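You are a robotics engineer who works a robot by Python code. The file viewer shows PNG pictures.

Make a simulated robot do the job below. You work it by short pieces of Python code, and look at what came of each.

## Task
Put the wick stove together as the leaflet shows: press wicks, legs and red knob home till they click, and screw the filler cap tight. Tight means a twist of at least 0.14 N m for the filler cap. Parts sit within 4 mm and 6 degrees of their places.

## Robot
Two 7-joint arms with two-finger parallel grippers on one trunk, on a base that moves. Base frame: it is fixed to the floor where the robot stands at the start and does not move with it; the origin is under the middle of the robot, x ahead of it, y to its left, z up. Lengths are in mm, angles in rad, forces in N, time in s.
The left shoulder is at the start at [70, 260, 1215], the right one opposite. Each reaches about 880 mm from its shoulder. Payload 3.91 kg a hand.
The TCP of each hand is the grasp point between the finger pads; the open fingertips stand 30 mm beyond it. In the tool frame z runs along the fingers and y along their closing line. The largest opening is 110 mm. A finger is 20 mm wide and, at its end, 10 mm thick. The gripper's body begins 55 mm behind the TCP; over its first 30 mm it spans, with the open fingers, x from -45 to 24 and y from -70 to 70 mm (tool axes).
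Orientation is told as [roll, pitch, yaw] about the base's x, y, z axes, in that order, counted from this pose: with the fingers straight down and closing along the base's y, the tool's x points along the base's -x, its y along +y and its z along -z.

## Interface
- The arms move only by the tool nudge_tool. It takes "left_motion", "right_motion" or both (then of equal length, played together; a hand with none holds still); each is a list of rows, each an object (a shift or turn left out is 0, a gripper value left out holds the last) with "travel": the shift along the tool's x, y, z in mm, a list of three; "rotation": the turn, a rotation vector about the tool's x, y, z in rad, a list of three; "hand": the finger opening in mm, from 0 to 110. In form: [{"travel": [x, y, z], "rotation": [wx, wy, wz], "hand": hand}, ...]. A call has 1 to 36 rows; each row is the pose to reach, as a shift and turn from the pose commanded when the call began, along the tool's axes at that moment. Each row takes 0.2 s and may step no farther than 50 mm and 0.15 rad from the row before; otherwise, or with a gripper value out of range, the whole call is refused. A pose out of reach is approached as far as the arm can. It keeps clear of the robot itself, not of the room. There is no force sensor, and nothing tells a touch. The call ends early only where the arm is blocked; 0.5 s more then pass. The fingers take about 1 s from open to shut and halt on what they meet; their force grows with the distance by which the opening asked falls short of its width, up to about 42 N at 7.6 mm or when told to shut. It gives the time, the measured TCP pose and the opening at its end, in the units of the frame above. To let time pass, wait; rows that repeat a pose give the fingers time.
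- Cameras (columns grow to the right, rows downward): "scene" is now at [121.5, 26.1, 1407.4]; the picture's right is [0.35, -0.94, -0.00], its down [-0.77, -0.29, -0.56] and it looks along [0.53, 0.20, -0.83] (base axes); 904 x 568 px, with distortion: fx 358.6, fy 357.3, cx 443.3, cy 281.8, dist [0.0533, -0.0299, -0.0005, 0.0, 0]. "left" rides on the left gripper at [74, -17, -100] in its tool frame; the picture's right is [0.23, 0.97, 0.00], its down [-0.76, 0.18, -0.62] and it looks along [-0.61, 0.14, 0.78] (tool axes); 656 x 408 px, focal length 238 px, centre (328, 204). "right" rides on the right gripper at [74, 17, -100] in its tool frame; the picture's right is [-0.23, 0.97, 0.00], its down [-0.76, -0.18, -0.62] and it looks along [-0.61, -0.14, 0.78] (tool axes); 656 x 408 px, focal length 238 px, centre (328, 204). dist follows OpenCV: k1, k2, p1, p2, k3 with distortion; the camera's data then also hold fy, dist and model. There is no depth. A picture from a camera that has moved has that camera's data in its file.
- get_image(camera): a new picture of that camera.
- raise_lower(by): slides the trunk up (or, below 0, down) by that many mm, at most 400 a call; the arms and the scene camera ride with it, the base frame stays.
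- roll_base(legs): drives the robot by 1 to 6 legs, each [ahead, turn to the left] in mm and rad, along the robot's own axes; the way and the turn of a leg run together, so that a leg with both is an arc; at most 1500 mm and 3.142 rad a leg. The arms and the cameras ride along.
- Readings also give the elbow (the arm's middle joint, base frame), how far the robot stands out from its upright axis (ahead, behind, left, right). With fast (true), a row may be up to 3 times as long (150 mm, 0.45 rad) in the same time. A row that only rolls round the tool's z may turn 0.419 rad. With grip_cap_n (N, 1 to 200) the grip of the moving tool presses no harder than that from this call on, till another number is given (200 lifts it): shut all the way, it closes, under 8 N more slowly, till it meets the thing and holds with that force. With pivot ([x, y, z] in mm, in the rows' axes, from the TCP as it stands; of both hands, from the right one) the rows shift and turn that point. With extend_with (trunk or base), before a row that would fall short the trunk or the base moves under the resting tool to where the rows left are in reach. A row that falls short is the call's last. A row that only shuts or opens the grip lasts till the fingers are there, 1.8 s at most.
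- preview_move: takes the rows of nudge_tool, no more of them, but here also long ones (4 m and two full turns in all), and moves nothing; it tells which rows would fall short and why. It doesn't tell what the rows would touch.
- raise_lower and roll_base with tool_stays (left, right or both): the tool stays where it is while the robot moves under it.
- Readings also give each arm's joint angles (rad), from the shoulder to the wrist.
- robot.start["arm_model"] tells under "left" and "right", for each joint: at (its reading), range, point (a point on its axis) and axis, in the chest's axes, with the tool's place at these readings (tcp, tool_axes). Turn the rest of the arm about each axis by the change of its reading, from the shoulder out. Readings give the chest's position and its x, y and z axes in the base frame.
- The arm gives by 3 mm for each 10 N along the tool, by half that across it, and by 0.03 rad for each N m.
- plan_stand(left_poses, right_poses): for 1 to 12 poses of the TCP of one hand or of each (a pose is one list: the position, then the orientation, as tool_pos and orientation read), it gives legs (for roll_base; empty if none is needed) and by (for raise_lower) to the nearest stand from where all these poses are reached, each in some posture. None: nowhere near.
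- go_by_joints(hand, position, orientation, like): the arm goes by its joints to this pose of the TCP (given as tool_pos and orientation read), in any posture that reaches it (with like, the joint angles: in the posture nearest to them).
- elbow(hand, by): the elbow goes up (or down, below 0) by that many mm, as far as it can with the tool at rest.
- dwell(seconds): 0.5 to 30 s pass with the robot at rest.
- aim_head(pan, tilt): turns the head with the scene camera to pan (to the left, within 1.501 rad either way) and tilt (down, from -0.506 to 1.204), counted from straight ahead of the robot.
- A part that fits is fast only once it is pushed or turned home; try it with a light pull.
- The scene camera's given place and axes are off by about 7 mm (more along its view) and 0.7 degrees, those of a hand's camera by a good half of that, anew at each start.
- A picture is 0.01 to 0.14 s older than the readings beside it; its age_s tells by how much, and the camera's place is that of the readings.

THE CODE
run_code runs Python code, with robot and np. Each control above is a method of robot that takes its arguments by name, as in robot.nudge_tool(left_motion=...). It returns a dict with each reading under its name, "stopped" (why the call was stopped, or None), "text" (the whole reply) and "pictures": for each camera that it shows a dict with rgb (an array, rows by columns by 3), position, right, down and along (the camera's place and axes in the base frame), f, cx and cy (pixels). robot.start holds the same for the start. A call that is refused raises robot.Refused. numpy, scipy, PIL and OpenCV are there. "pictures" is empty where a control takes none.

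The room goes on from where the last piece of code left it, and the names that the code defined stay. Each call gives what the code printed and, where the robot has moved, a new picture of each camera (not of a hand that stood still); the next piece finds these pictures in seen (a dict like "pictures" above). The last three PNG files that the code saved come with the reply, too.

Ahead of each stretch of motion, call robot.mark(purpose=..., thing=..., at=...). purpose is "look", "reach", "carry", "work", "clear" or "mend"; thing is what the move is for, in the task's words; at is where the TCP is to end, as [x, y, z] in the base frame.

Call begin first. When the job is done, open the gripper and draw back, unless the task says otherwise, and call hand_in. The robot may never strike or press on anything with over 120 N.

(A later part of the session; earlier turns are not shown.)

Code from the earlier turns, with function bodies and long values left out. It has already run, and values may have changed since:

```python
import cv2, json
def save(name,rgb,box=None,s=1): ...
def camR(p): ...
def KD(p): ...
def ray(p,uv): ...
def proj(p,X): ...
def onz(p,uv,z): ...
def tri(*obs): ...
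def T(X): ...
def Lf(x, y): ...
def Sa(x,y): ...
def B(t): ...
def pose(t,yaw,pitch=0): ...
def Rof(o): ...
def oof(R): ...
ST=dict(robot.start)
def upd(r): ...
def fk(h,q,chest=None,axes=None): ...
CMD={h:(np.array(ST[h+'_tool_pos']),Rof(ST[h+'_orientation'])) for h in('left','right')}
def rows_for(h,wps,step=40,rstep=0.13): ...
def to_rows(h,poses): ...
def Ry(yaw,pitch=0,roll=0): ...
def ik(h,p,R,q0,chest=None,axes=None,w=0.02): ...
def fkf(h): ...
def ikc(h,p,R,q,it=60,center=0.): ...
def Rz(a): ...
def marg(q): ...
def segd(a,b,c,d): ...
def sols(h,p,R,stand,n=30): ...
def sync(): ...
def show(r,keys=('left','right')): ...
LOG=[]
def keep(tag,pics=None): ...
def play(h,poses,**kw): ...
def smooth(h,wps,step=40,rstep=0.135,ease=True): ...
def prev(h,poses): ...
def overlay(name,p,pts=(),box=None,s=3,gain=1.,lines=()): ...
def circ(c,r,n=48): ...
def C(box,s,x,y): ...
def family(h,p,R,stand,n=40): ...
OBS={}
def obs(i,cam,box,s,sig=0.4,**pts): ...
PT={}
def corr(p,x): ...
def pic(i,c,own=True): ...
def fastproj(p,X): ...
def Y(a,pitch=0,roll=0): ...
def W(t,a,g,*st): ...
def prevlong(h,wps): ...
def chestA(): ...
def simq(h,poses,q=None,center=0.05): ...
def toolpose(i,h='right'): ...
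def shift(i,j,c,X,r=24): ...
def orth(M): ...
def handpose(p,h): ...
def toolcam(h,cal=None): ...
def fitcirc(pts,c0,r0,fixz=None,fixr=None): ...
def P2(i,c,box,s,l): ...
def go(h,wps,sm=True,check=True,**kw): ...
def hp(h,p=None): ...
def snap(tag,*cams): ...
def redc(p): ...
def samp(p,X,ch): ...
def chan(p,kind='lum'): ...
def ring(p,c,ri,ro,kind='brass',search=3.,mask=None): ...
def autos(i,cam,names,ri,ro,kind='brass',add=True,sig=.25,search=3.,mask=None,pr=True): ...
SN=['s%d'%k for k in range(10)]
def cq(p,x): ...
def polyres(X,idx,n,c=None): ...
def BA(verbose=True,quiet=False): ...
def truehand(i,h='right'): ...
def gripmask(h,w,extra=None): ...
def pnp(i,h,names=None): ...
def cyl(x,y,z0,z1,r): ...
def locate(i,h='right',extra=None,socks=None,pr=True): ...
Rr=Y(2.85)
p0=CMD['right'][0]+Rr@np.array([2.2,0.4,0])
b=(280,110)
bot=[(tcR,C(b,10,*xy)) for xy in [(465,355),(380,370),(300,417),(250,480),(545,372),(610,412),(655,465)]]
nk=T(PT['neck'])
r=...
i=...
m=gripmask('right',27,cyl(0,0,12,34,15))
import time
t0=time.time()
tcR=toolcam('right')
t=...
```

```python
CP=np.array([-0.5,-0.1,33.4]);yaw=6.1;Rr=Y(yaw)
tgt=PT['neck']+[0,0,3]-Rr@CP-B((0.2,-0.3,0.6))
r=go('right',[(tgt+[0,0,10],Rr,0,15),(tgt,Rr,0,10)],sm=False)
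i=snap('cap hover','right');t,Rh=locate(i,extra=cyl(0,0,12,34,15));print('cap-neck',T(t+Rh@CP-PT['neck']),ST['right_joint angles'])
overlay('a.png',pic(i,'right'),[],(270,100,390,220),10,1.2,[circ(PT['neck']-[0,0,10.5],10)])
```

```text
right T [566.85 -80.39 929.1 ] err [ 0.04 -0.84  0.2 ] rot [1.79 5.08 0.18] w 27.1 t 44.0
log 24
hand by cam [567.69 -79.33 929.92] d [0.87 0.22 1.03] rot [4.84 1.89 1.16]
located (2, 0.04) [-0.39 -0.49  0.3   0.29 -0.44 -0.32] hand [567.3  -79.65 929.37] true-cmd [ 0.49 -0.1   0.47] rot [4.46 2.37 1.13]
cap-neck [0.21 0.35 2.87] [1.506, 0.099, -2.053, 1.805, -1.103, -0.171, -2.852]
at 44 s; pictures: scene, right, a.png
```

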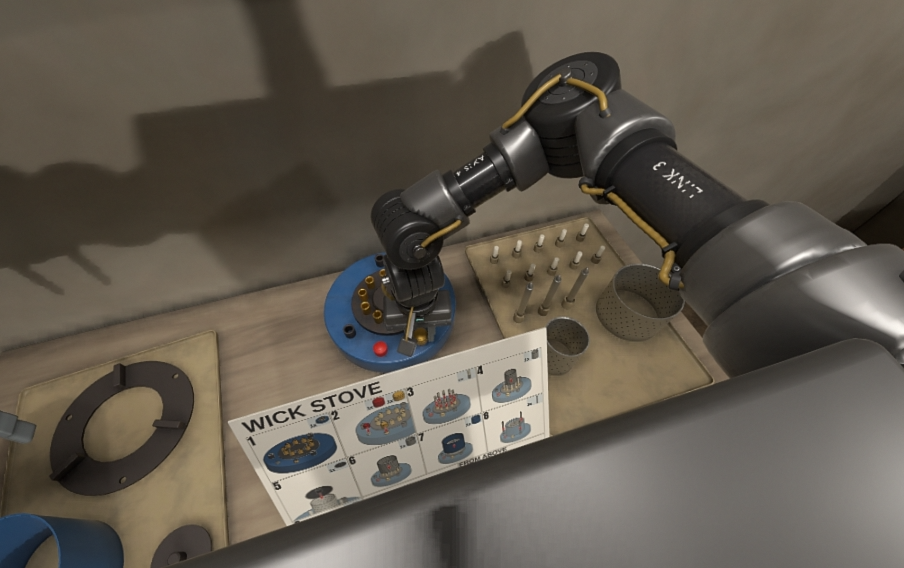

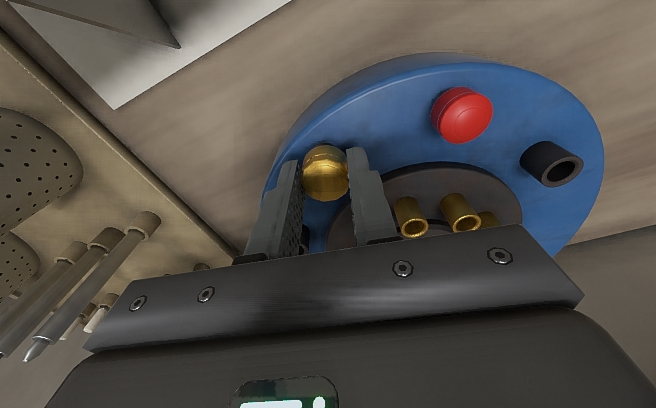

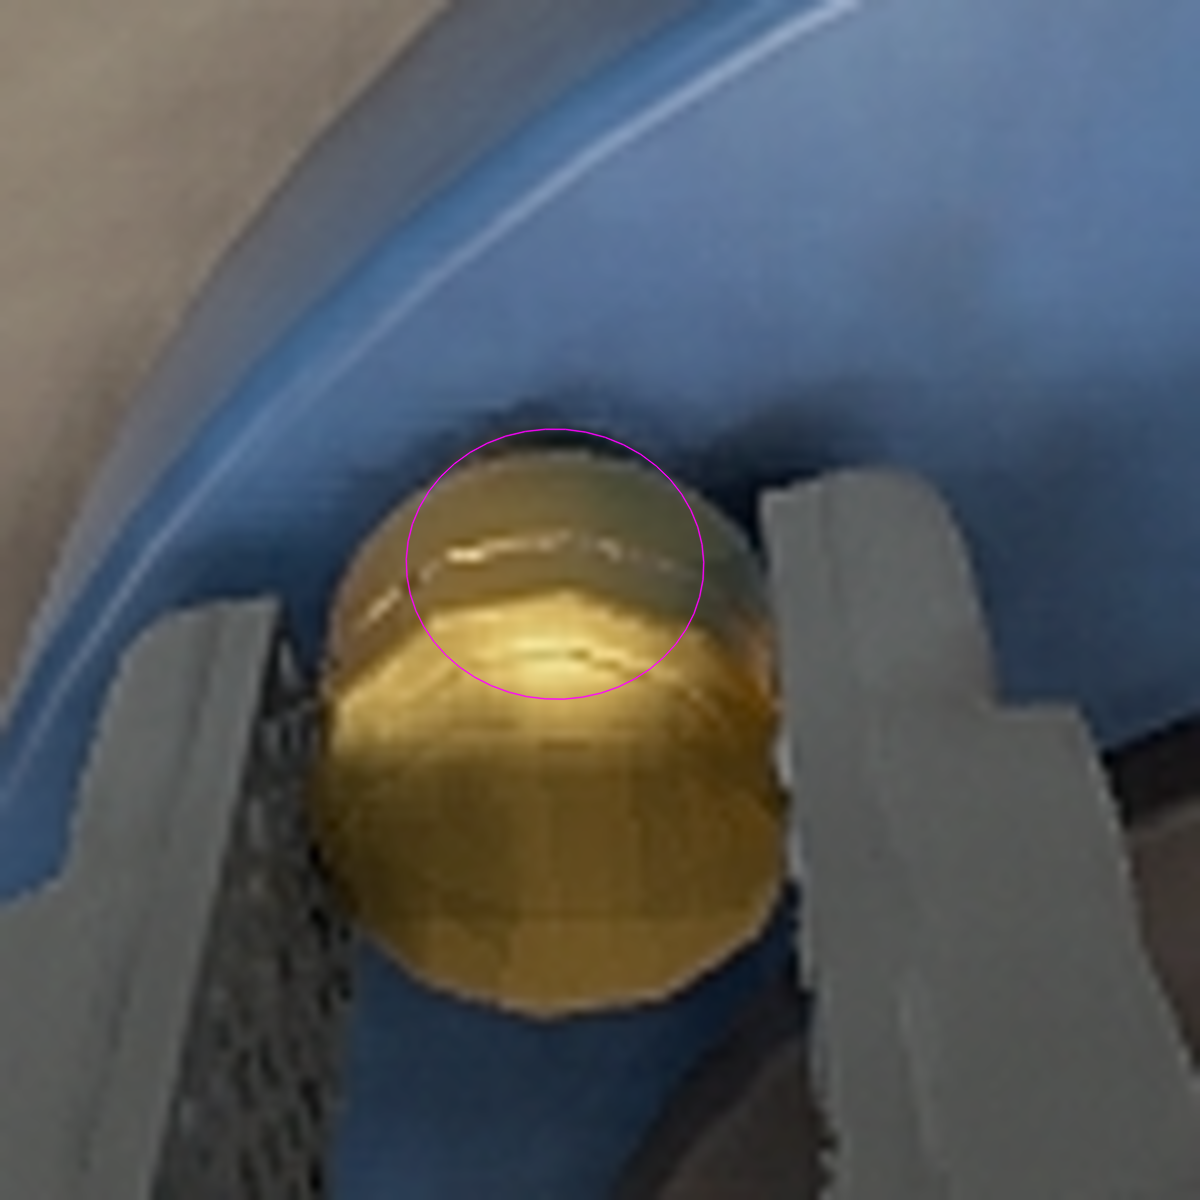

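```python
p0=CMD['right'][0]-B((0.2,0.3,0))
r=play('right',[(np.r_[p0[:2],z],Rr,0) for z in (925,921,917)])
i=snap('cap on','right');t,Rh=locate(i,extra=cyl(0,0,12,34,15));print('cap-neck',T(t+Rh@CP-PT['neck']))
overlay('a.png',pic(i,'right'),[],(250,60,620,260),4,1.2,[circ(PT[n],8.5) for n in SN]+[circ(PT['g2'],10.1),circ(PT['stemb']+[0,0,17.5],12.7)])
```

```text
right T [567.93 -79.72 919.1 ] err [1.32 0.14 2.1 ] rot [ 4.95  1.2  -1.82] w 27.1 t 45.0
log 25
hand by cam [567.46 -78.31 919.01] d [0.85 1.55 2.01] rot [ 2.78 -1.31  0.87]
located (1, 0.09) [-0.71  0.73  0.83 -0.47 -0.91  0.39] hand [568.17 -79.51 918.85] true-cmd [1.56 0.34 1.85] rot [ 2.16 -1.55 -0.  ]
cap-neck [ 1.21  0.42 -7.64]
at 45 s; pictures: scene, right, a.png
```

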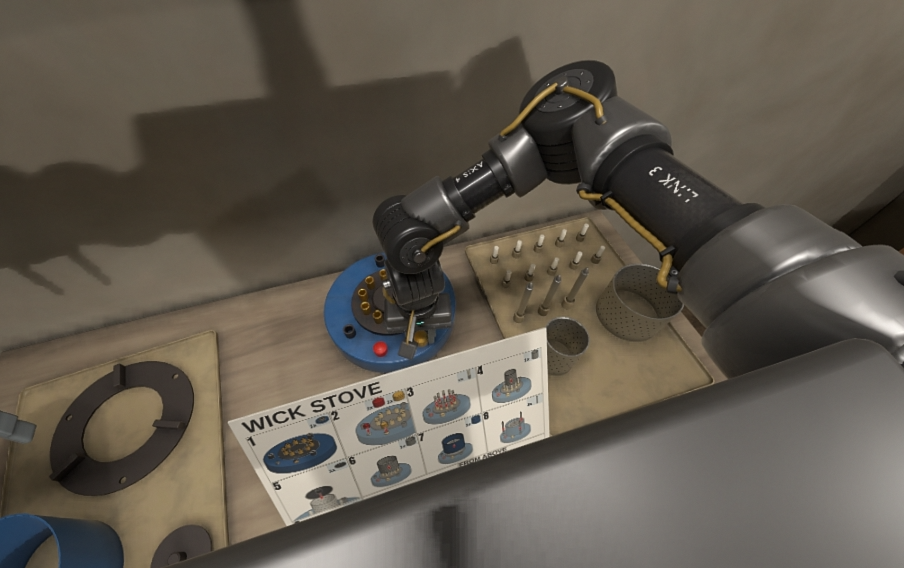

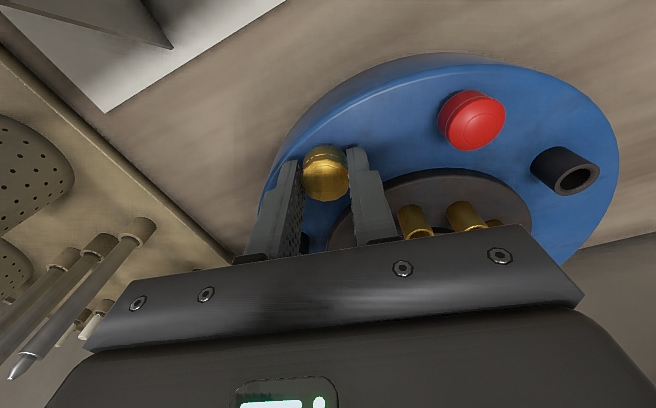

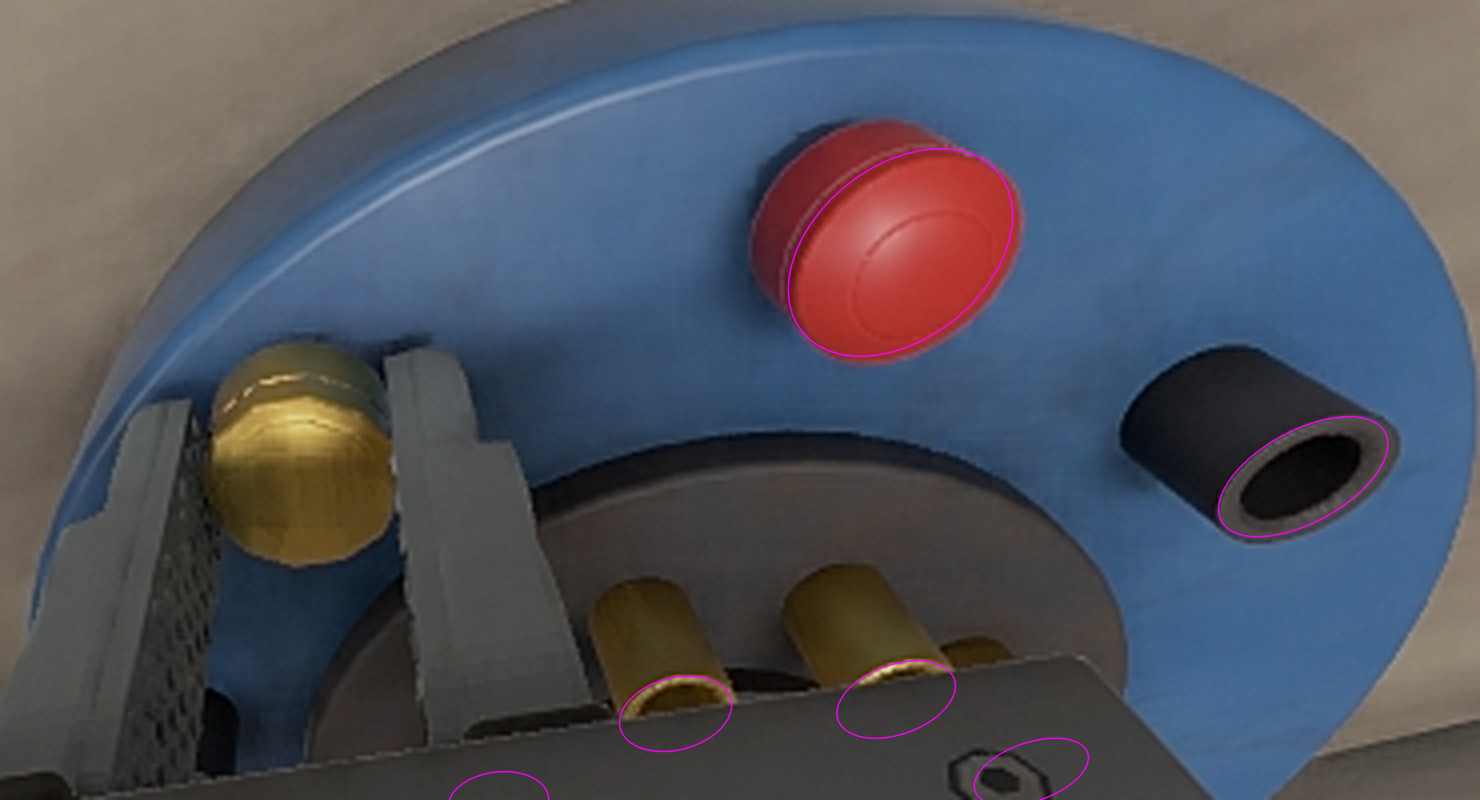

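```python
AX=CMD['right'][0]+Rr@CP+B((0.3,0,0))
def spin(a0,a1,z0,z1,cap,n=None):
    n=n or int(np.ceil(abs(a1-a0)/0.145));ps=[]
    for s in np.linspace(0,1,n+1)[1:]:
        R=Y(a0+(a1-a0)*s);p=AX-R@CP;p[2]=z0+(z1-z0)*s;ps.append((p,R,0))
    return play('right',ps,grip_cap_n=cap)
def tankcheck(i):
    p=pic(i,'scene');o=ring(p,PT['g2'],7.1,10.1,'r',search=0);c=redc(p)[0] if False else None
    a=p['rgb'].astype(float);m=(a[...,0]>1.8*a[...,1])&(a[...,0]>1.8*a[...,2])&(a[...,0]>50);m[:325]=0;m[372:]=0;m[:,:355]=0;m[:,410:]=0
    ys,xs=np.nonzero(m);print('knob in scene',len(xs),T(onz(p,(xs.mean(),ys.mean()),900)) if len(xs) else None)
tankcheck(23);tankcheck(21)
robot.mark(purpose='work',thing='filler cap (screw tight)',at=[float(AX[0]),float(AX[1]),916.])
r=spin(6.1,4.3,917,916.2,12)
i=snap('cap turn1','right','scene');t,Rh=locate(i,extra=cyl(0,0,12,34,15));print('cap-neck',T(t+Rh@CP-PT['neck']));tankcheck(i)
overlay('a.png',pic(i,'right'),[],(280,110,380,220),10,1.2)
```

```text
knob in scene 156 [565.79   0.3  900.  ]
knob in scene 155 [565.19   0.25 900.  ]
right T [568.97 -78.31 918.1 ] err [1.29 1.31 1.9 ] rot [ 4.91 -0.93  1.19] w 27.8 t 48.0
log 26
hand by cam [568.15 -80.05 918.73] d [ 0.47 -0.42  2.53] rot [ 1.8  -1.28  2.42]
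located (5, 0.27) [-1.69  0.33 -0.61  0.07  6.45 -9.88] hand [567.47 -79.41 919.42] true-cmd [-0.21  0.22  3.22] rot [ 2.57 -0.47 14.16]
cap-neck [-0.29  0.3  -7.07]
knob in scene 154 [565.49   0.46 900.  ]
at 48 s; pictures: scene, right, a.png
```

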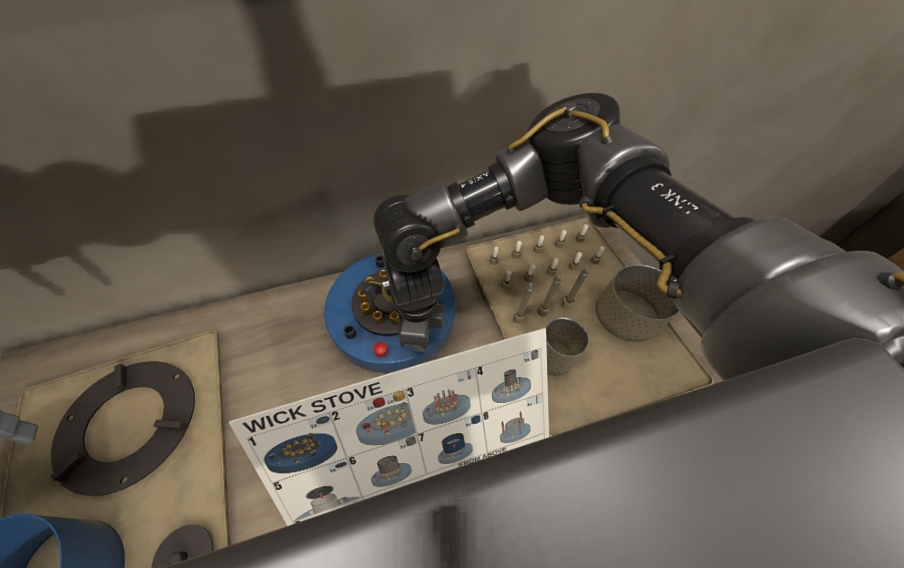

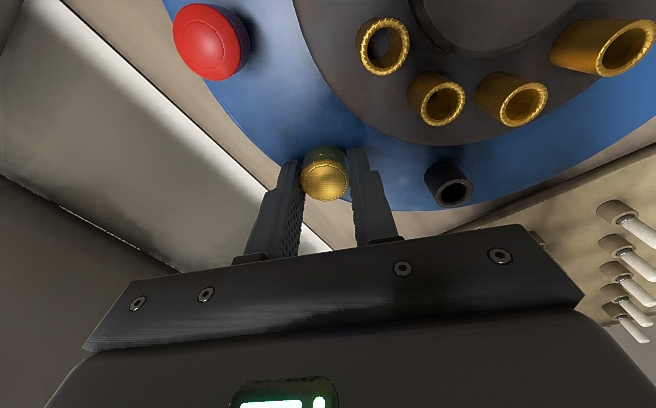

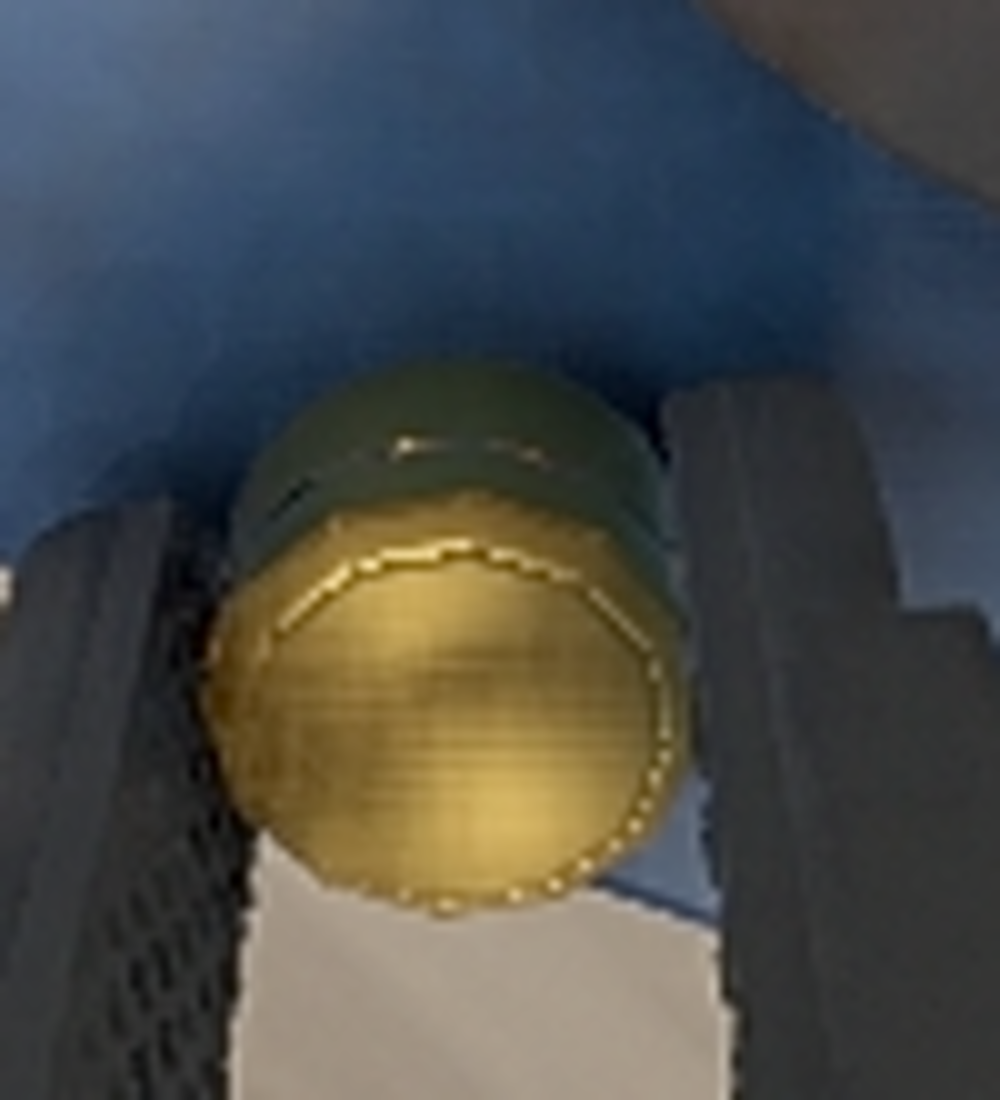

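```python
def flow(i,j,X,r=13,c='scene'):
    pa,pb=pic(i,c,False),pic(j,c,False);u=fastproj(pa,X[None])[0];u2=fastproj(pb,X[None])[0]
    g=lambda p:np.clip(cv2.GaussianBlur(p['rgb'][...,0].astype(np.float32),(0,0),.7)/p['rgb'][380:470,210:230,0].mean()*100,0,255).astype(np.uint8)
    q,st,e=cv2.calcOpticalFlowPyrLK(g(pa),g(pb),u.astype(np.float32)[None,None],u2.astype(np.float32)[None,None].copy(),winSize=(r,r),maxLevel=0,criteria=(3,50,1e-4),flags=cv2.OPTFLOW_USE_INITIAL_FLOW)
    return T(onz(pb,q[0,0],X[2])-X)[:2]
KT=PT['stemb']+[0,0,15]
for n,X in [('g2',PT['g2']),('s7',PT['s7']),('s8',PT['s8']),('s6',PT['s6']),('knob',KT),('w5',PT['w5']),('w0',PT['w0'])]: print(n,flow(21,26,X,17 if n=='knob' else 13),flow(21,23,X,17 if n=='knob' else 13))
overlay('a.png',pic(26,'right'),[],(150,0,656,230),3,1.2,[circ(PT[n],8.5) for n in SN]+[circ(PT['g1'],10.1),circ(PT['stemb']+[0,0,17.5],12.7)])
```

```text
g2 [0.48 0.66] [0.49 0.66]
s7 [0.42 1.28] [0.34 0.02]
s8 [-0.71  2.87] [0.15 0.33]
s6 [-0.18  0.7 ] [ 0.4  -0.27]
knob [-0.23  0.63] [0.28 0.09]
w5 [ 31.9  -20.77] [ 80.36 -24.49]
w0 [0.6  0.32] [ 0.49 -0.26]
at 48 s; pictures: a.png
```

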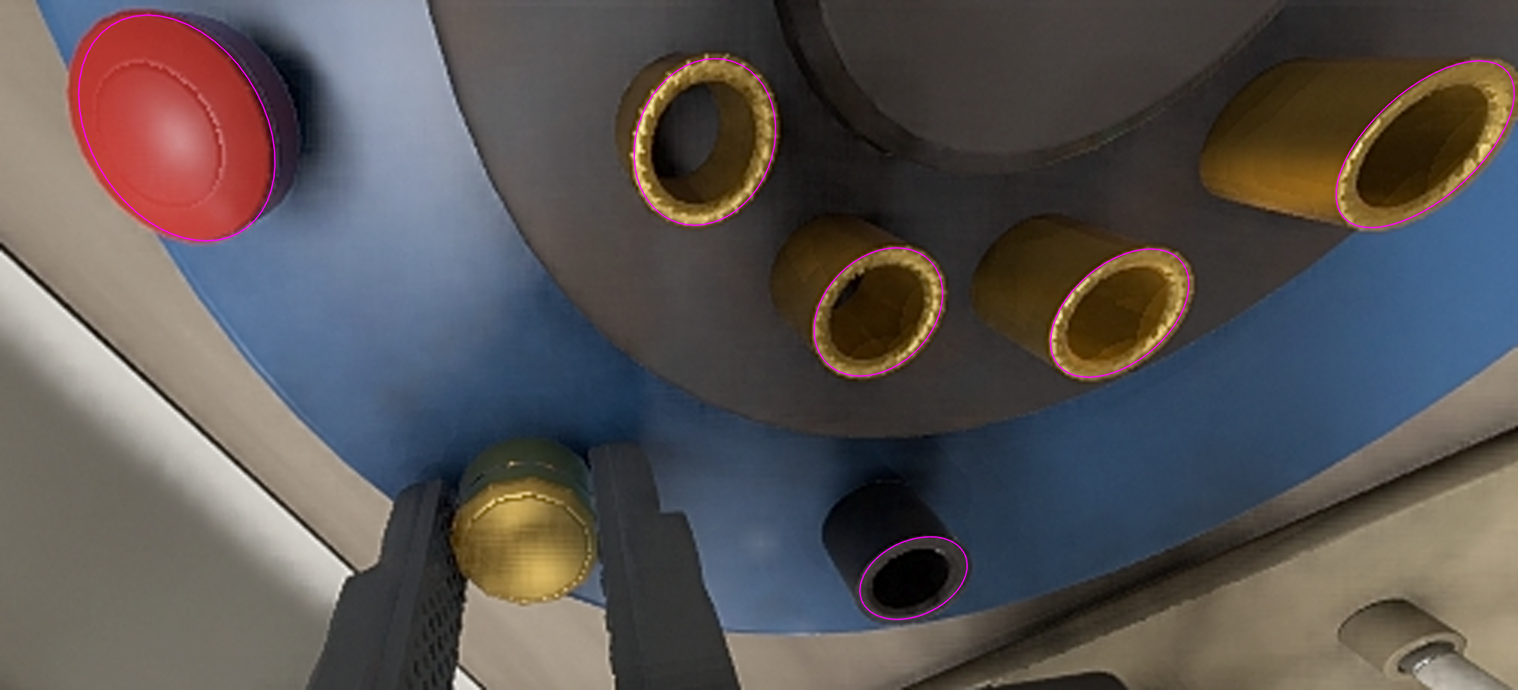

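```python
def snap(tag,*cams):
    time.sleep(0.35);pics={}
    for c in cams[::-1]:
        r=upd(robot.get_image(camera=c));pics[c]=r['pictures'][c]
    i=keep(tag,pics);print('log',i,end=' ')
    for c in cams:
        if c!='scene': hp(c,pics[c])
    return i
i=snap('cap turn1b','right','scene');t,Rh=locate(i,extra=cyl(0,0,12,34,15));print('cap-neck',T(t+Rh@CP-PT['neck']))
r=spin(4.3,2.6,916.2,915.8,12)
i=snap('cap turn2','right','scene');t,Rh=locate(i,extra=cyl(0,0,12,34,15));print('cap-neck',T(t+Rh@CP-PT['neck']),'g2',flow(23,i,PT['g2']))
overlay('a.png',pic(i,'right'),[],(280,110,380,220),10,1.2)
```

```text
log 27 hand by cam [568.15 -80.05 918.73] d [ 0.47 -0.42  2.53] rot [ 1.8  -1.28  2.42]
located (5, 0.27) [-1.69  0.33 -0.62  0.05  6.37 -9.86] hand [567.47 -79.4  919.43] true-cmd [-0.21  0.22  3.23] rot [ 2.59 -0.41 14.09]
cap-neck [-0.29  0.31 -7.07]
right T [570.16 -80.74 918.  ] err [ 2.39 -0.35  2.2 ] rot [ 2.87 -4.09  3.01] w 27.7 t 50.8
log 28 hand by cam [567.77 -80.2  917.82] d [0.01 0.19 2.02] rot [ 2.22 -5.44  1.42]
located (6, 0.26) [-1.03  0.47 -0.06  0.33  8.02 -9.35] hand [567.6  -79.93 918.14] true-cmd [-0.16  0.46  2.34] rot [ 1.6  -5.44 13.73]
cap-neck [-0.09  0.51 -8.36] g2 [0.08 0.06]
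at 51 s; pictures: scene, right, a.png
```

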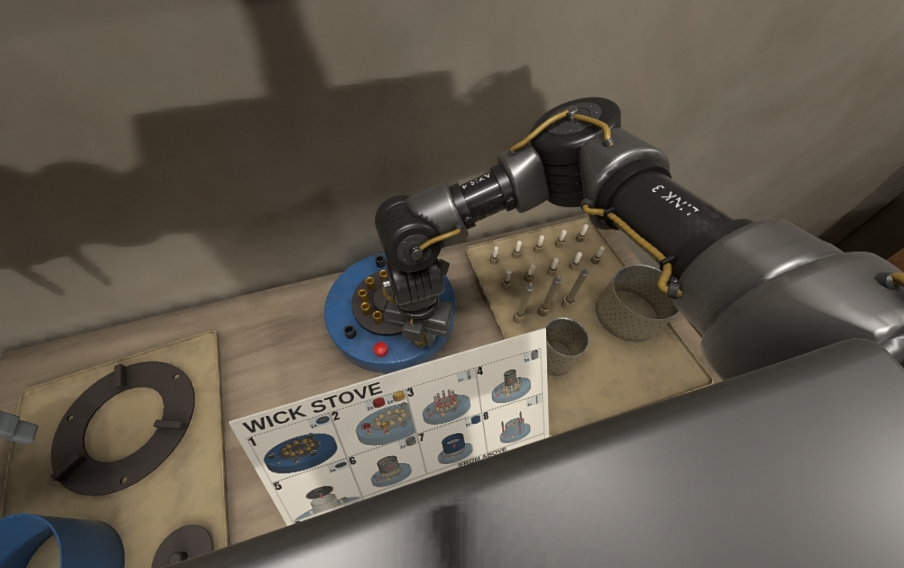

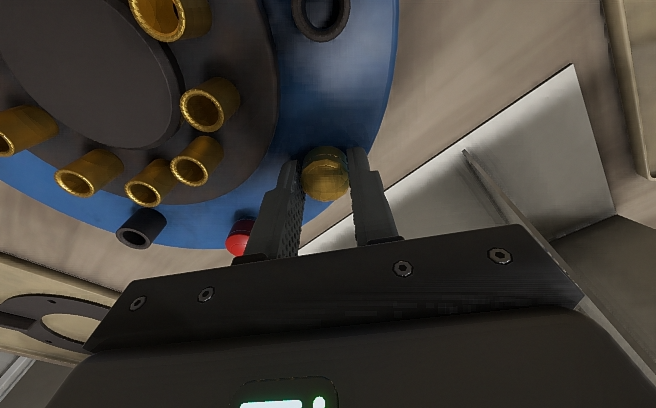

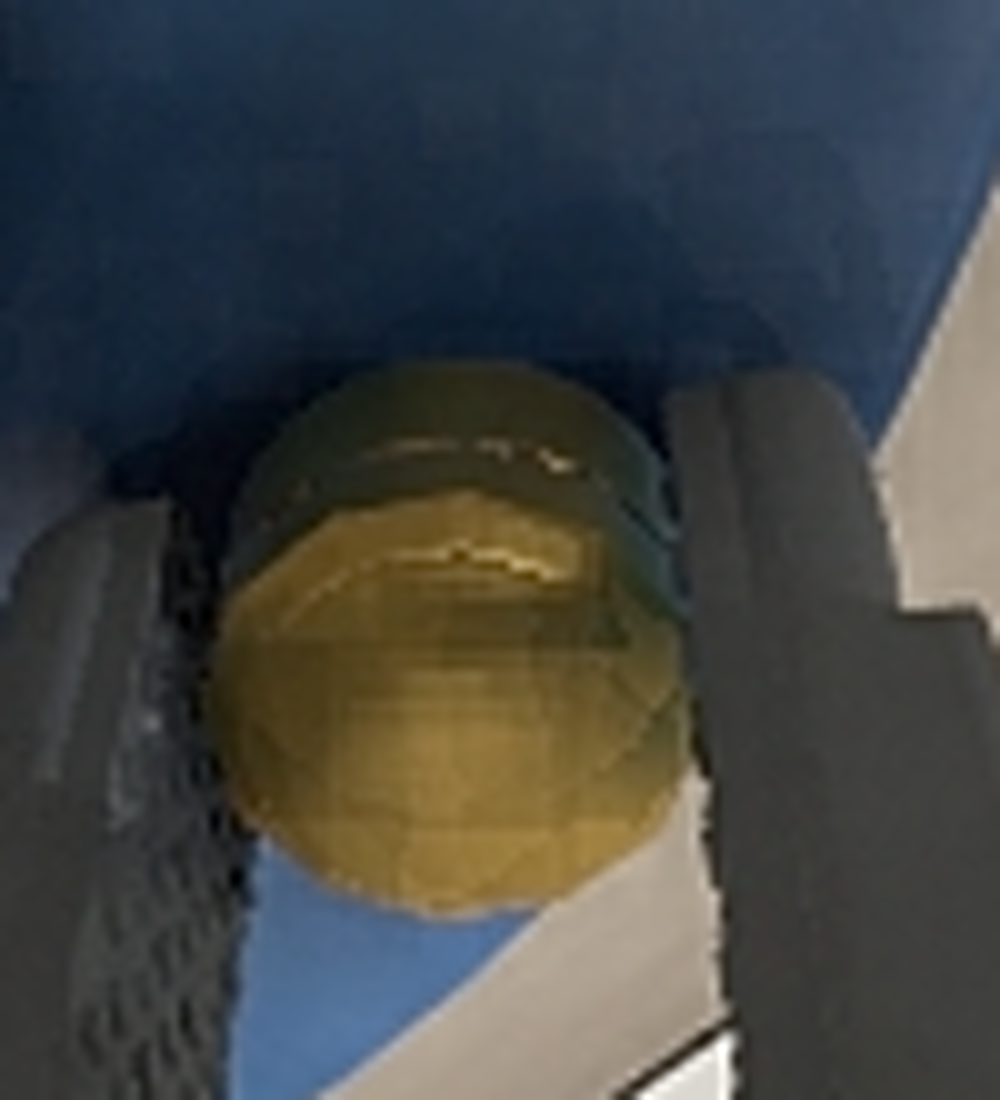

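```python
print(seen['right']['age_s'],LOG[28]['pics']['right']['age_s'])
j=keep('seen');locate(j,extra=cyl(0,0,12,34,15))
def spin(a0,a1,z0,z1,cap,st=0.145):
    d=abs(a1-a0);tail=[x for x in (0.06,0.012) if d>0.15] if d>0.15 else [d*0.1];n=int(np.ceil((d-sum(tail))/st));steps=[(d-sum(tail))/n]*n+tail;ps=[]
    for s in np.cumsum(steps)/d:
        R=Y(a0+(a1-a0)*s);p=AX-R@CP;p[2]=z0+(z1-z0)*s;ps.append((p,R,0))
    return play('right',ps,grip_cap_n=cap)
r=spin(2.6,1.5,915.8,915.2,12)
i=snap('cap turn3','right','scene');t,Rh=locate(i,extra=cyl(0,0,12,34,15));print('cap-neck',T(t+Rh@CP-PT['neck']),'g2',flow(23,i,PT['g2']))
overlay('a.png',pic(i,'right'),[],(280,110,380,220),10,1.2)
```

```text
0.11 0.11
located (6, 0.27) [-1.03  0.47 -0.05  0.32  7.94 -9.3 ] hand [567.6  -79.91 918.13] true-cmd [-0.17  0.47  2.33] rot [ 1.63 -5.46 13.63]
right T [568.12 -82.02 917.6 ] err [ 0.87 -1.48  2.4 ] rot [ 4.42 -2.35  1.99] w 27.8 t 53.2
log 30 hand by cam [567.75 -81.7  916.85] d [ 0.5  -1.16  1.65] rot [ 3.83 -3.28  2.83]
located (6, 0.13) [ 0.39  1.66  0.17  0.06  1.59 -0.48] hand [567.59 -80.2  917.75] true-cmd [0.34 0.34 2.55] rot [ 4.04 -2.36  4.19]
cap-neck [ 0.32  0.48 -8.74] g2 [0.31 0.16]
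at 53 s; pictures: scene, right, a.png
```

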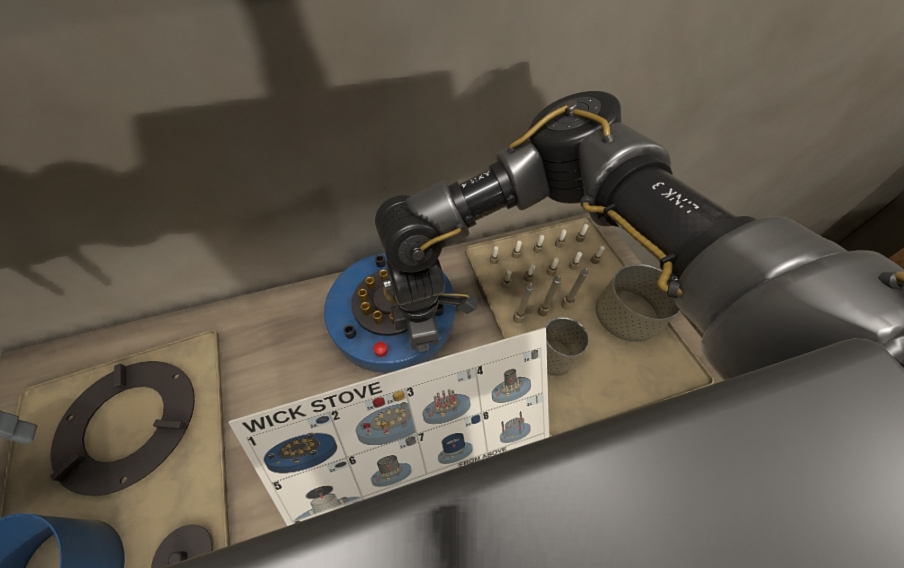

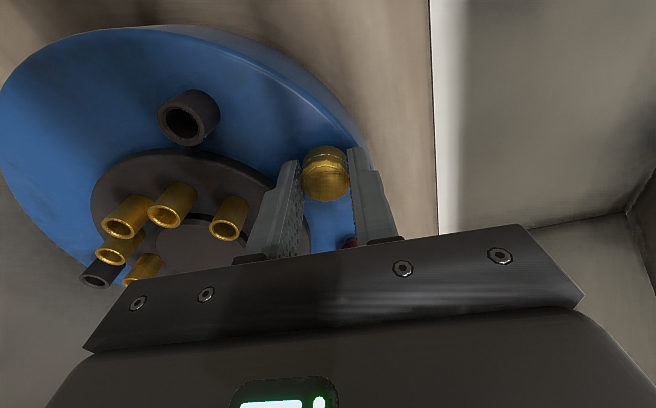

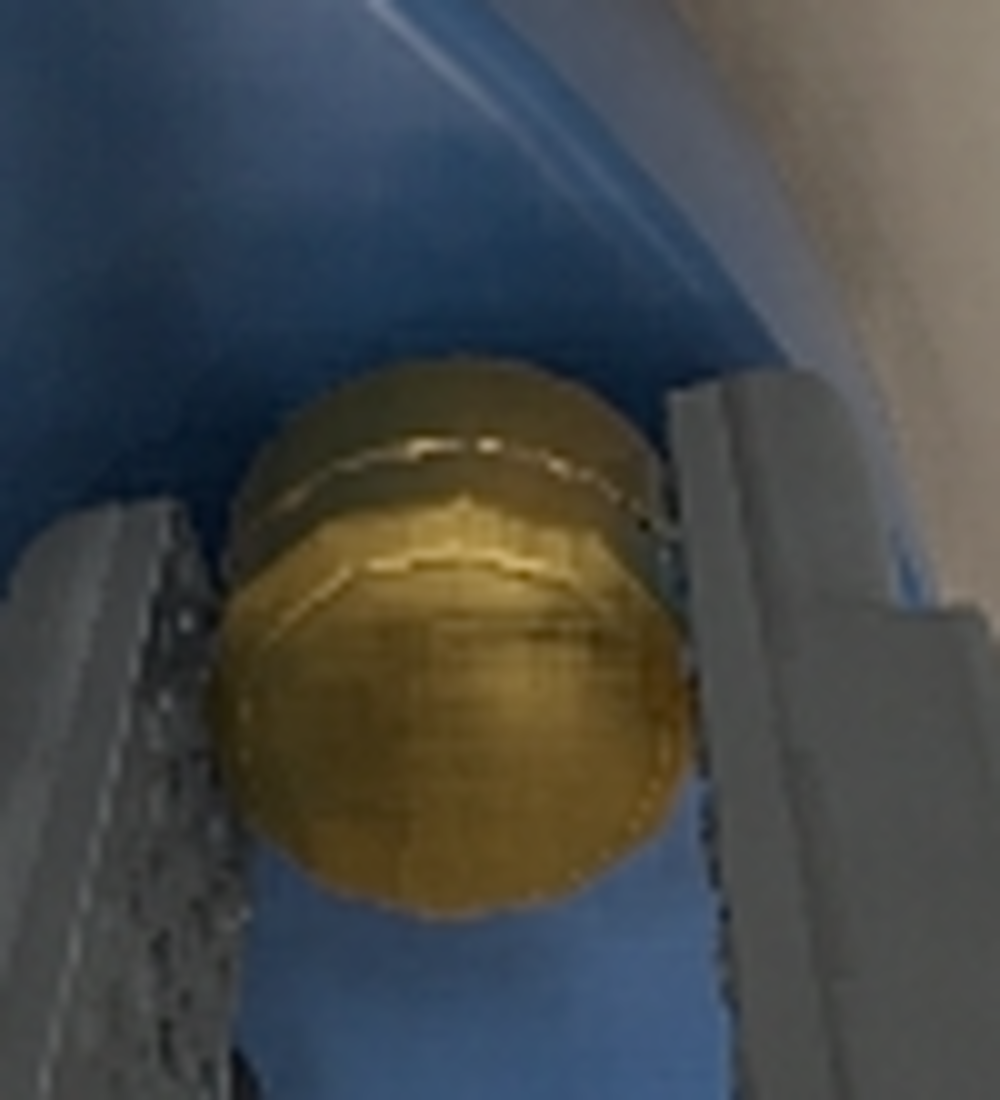

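```python
def capstate(tag):
    i=snap(tag,'right','scene');t,Rh=locate(i,extra=cyl(0,0,12,34,15));print('cap-neck',T(t+Rh@CP-PT['neck']),'g2',flow(23,i,PT['g2']),'q7',ST['right_joint angles'][6])
    overlay('a.png',pic(i,'right'),[],(280,110,380,220),10,1.2);return i
r=spin(1.5,0.95,915.2,914.9,12);i=capstate('cap turn4')
```

```text
right T [567.73 -81.93 917.3 ] err [ 0.72 -1.54  2.4 ] rot [ 2.32 -7.46  5.98] w 27.7 t 54.6
log 31 hand by cam [568.51 -80.26 917.48] d [1.49 0.13 2.58] rot [ 2.39 -6.31  3.85]
located (1, 0.07) [ 0.69  0.46  0.39 -0.3   0.55 -0.14] hand [568.48 -79.28 917.49] true-cmd [1.47 1.12 2.59] rot [ 2.85 -6.31  4.31]
cap-neck [ 1.58  1.22 -9.01] g2 [0.12 0.11] q7 2.229
at 55 s; pictures: scene, right, a.png
```

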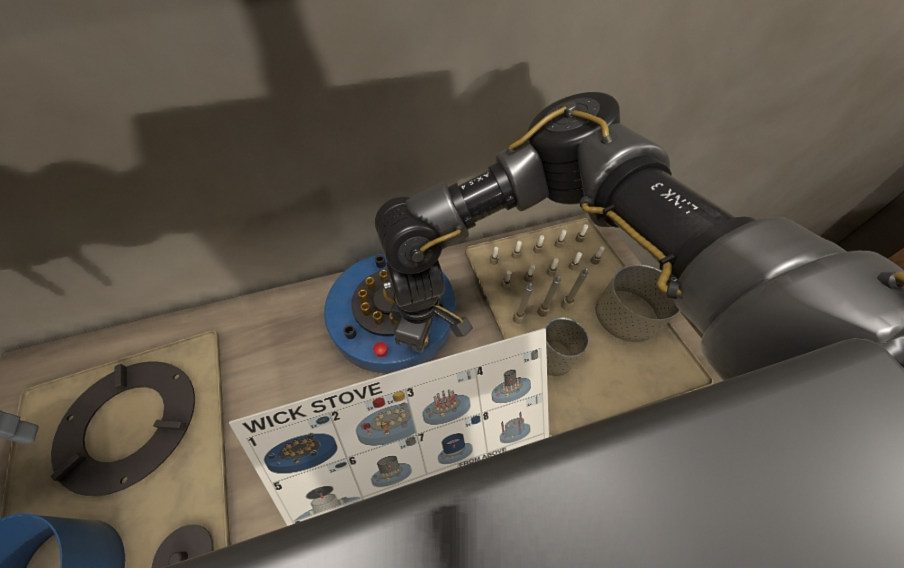

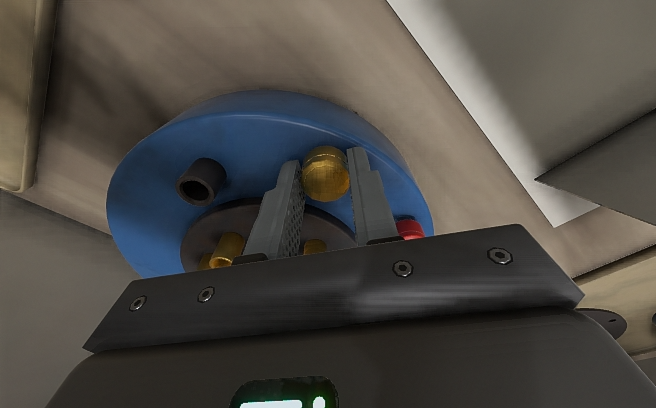

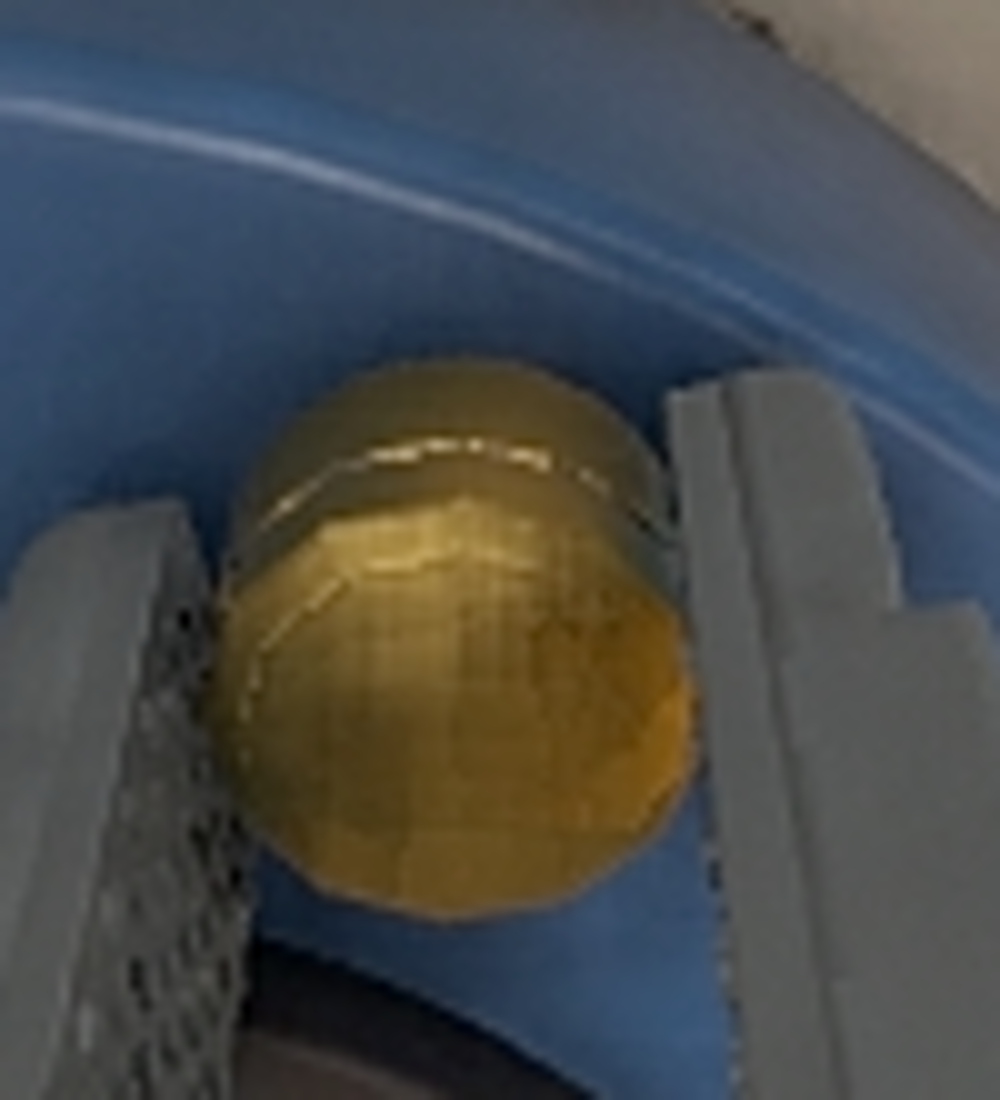

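```python
r=spin(0.95,0.55,914.9,914.7,12);i=capstate('cap turn5')
```

```text
right T [567.98 -80.86 916.  ] err [ 1.07 -0.64  1.3 ] rot [ 0.65 -6.37  3.99] w 27.7 t 55.9
log 32 hand by cam [567.9  -80.77 917.28] d [ 0.99 -0.55  2.58] rot [-0.45 -8.1   3.21]
located (1, 0.09) [ 0.89  0.24  0.32 -0.15  0.68 -0.13] hand [567.97 -79.72 917.18] true-cmd [1.06 0.5  2.48] rot [ 0.02 -8.09  3.74]
cap-neck [ 1.23  0.5  -9.32] g2 [0.14 0.05] q7 2.615
at 56 s; pictures: scene, right, a.png
```

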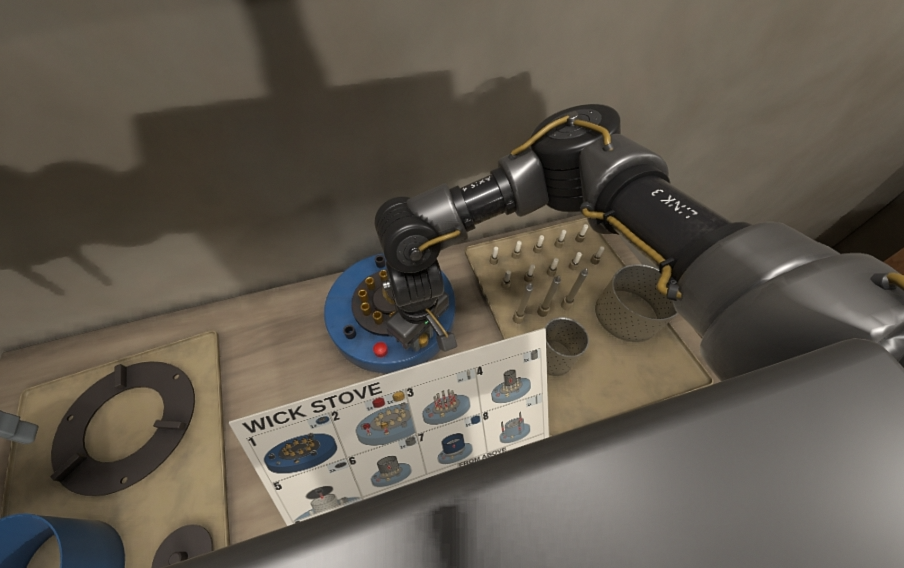

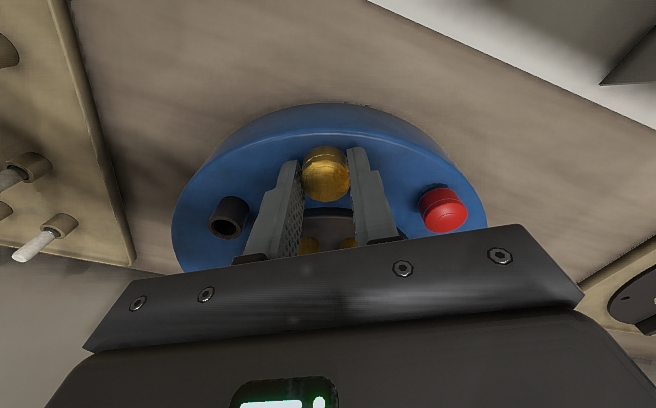

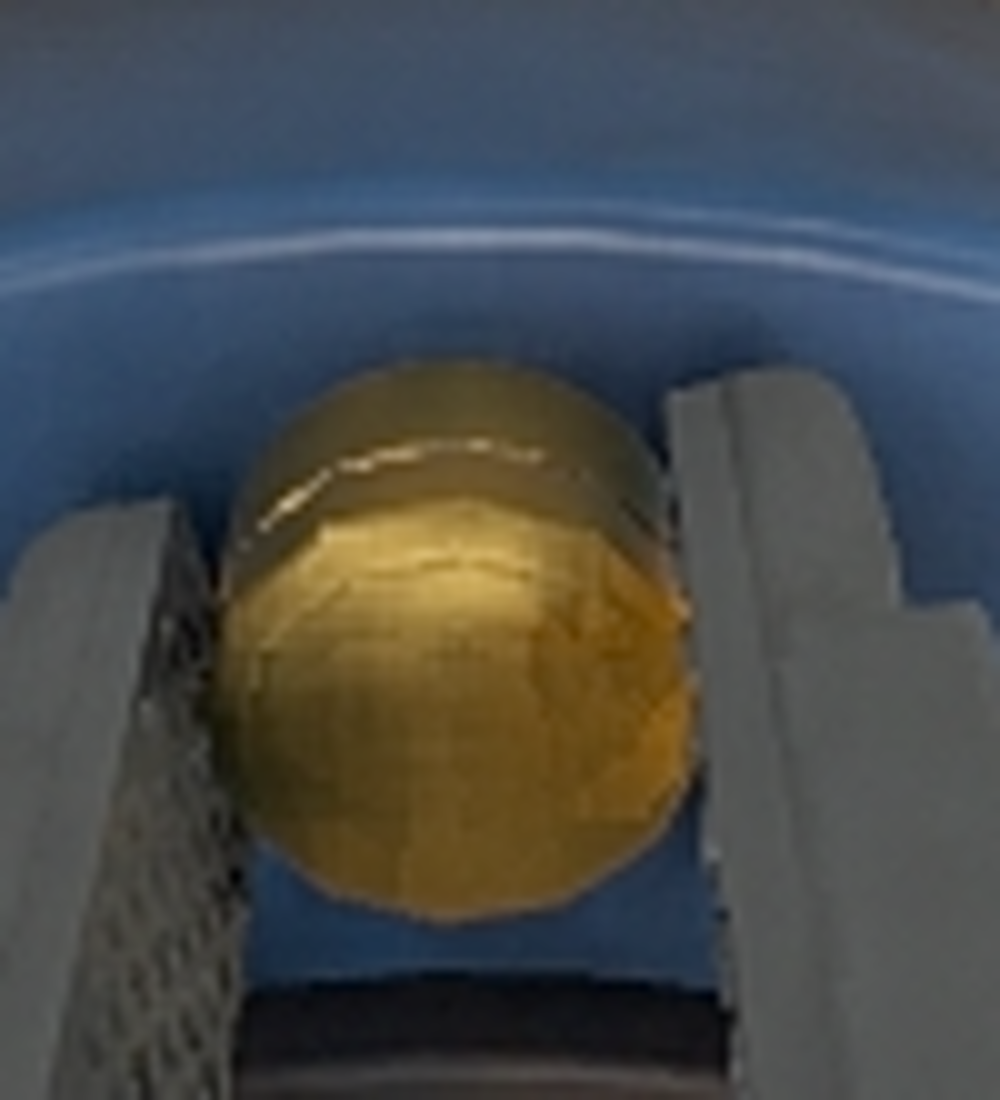

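```python
r=spin(0.55,0.25,914.7,914.6,12);i=capstate('cap turn6')
```

```text
right T [567.92 -80.64 915.9 ] err [ 1.05 -0.57  1.3 ] rot [ 1.41 -4.9   4.  ] w 27.7 t 57.1
log 33 hand by cam [567.4  -79.03 916.31] d [0.52 1.04 1.71] rot [ 0.11 -8.05  2.12]
Traceback (most recent call last):
  File "code36", line 22, in locate
    autos(i,h,SN if socks is None else socks,6.35,8.55,mask=m,pr=False,search=search);autos(i,h,['g0','g1','g2'],7.1,10.1,'r',mask=m,pr=False,sig=.4,search=search);res=pnp(i,h)
                                                                                                                                                                        ~~~^^^^^
  File "code36", line 16, in pnp
    r=least_squares(lambda x:np.r_[((fastproj(cq(b,x),X)-u)/s).ravel(),x/SPC[h]/1.2],np.zeros(6),x_scale=SPC[h],loss='soft_l1',f_scale=2)
  File "code36", line 16, in <lambda>
    r=least_squares(lambda x:np.r_[((fastproj(cq(b,x),X)-u)/s).ravel(),x/SPC[h]/1.2],np.zeros(6),x_scale=SPC[h],loss='soft_l1',f_scale=2)
                                     ~~~~~~~~^^^^^^^^^^^
  File "code17", line 23, in fastproj
    Xc=(X-p['position'])@np.array([p['right'],p['down'],p['along']]).T;x=Xc[:,:2]/Xc[:,2:]
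        ~^~~~~~~~~~~~~~
ValueError: operands could not be broadcast together with shapes (0,) (3,)
at 57 s; pictures: scene, right
```

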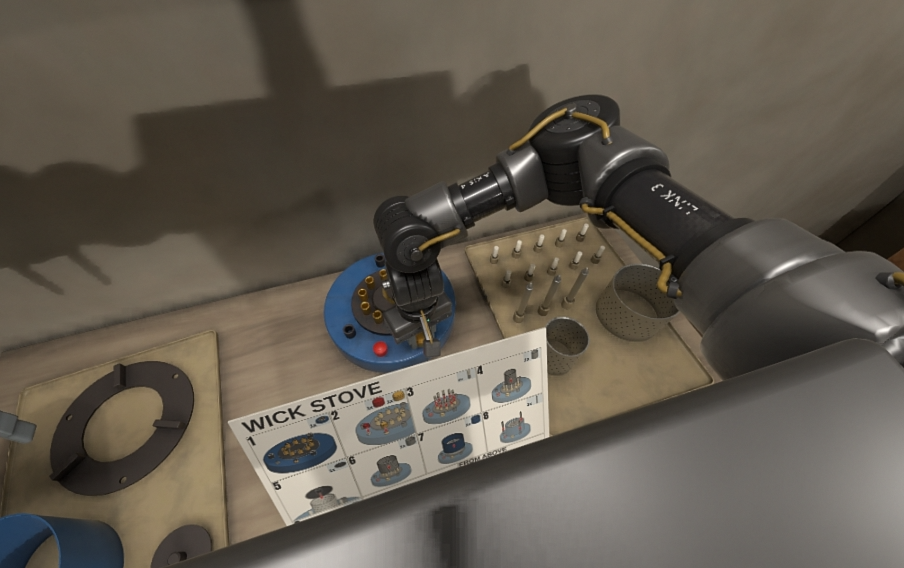

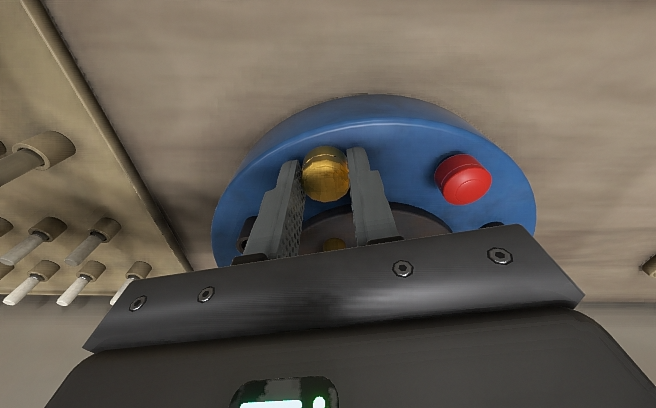

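```python
_pnp=pnp
def pnp(i,h,names=None):
    if not [k for k in OBS if k[:2]==(i,h)]: return 0,None
    return _pnp(i,h,names)
print(flow(23,33,PT['g2']),ST['right_joint angles'])
def strip(name,idx,box,s,c='right',gain=1.2):
    a=np.hstack([LOG[j]['pics'][c]['rgb'][box[1]:box[3],box[0]:box[2]] for j in idx]);save(name,(255*(a/255.)**(1/gain)).astype(np.uint8),None,s)
strip('a.png',[30,32,33],(295,138,358,208),8)
```

```text
[0.27 0.1 ] [1.388, 0.136, -1.916, 1.758, -1.241, -0.253, 2.93]
at 57 s; pictures: a.png
```

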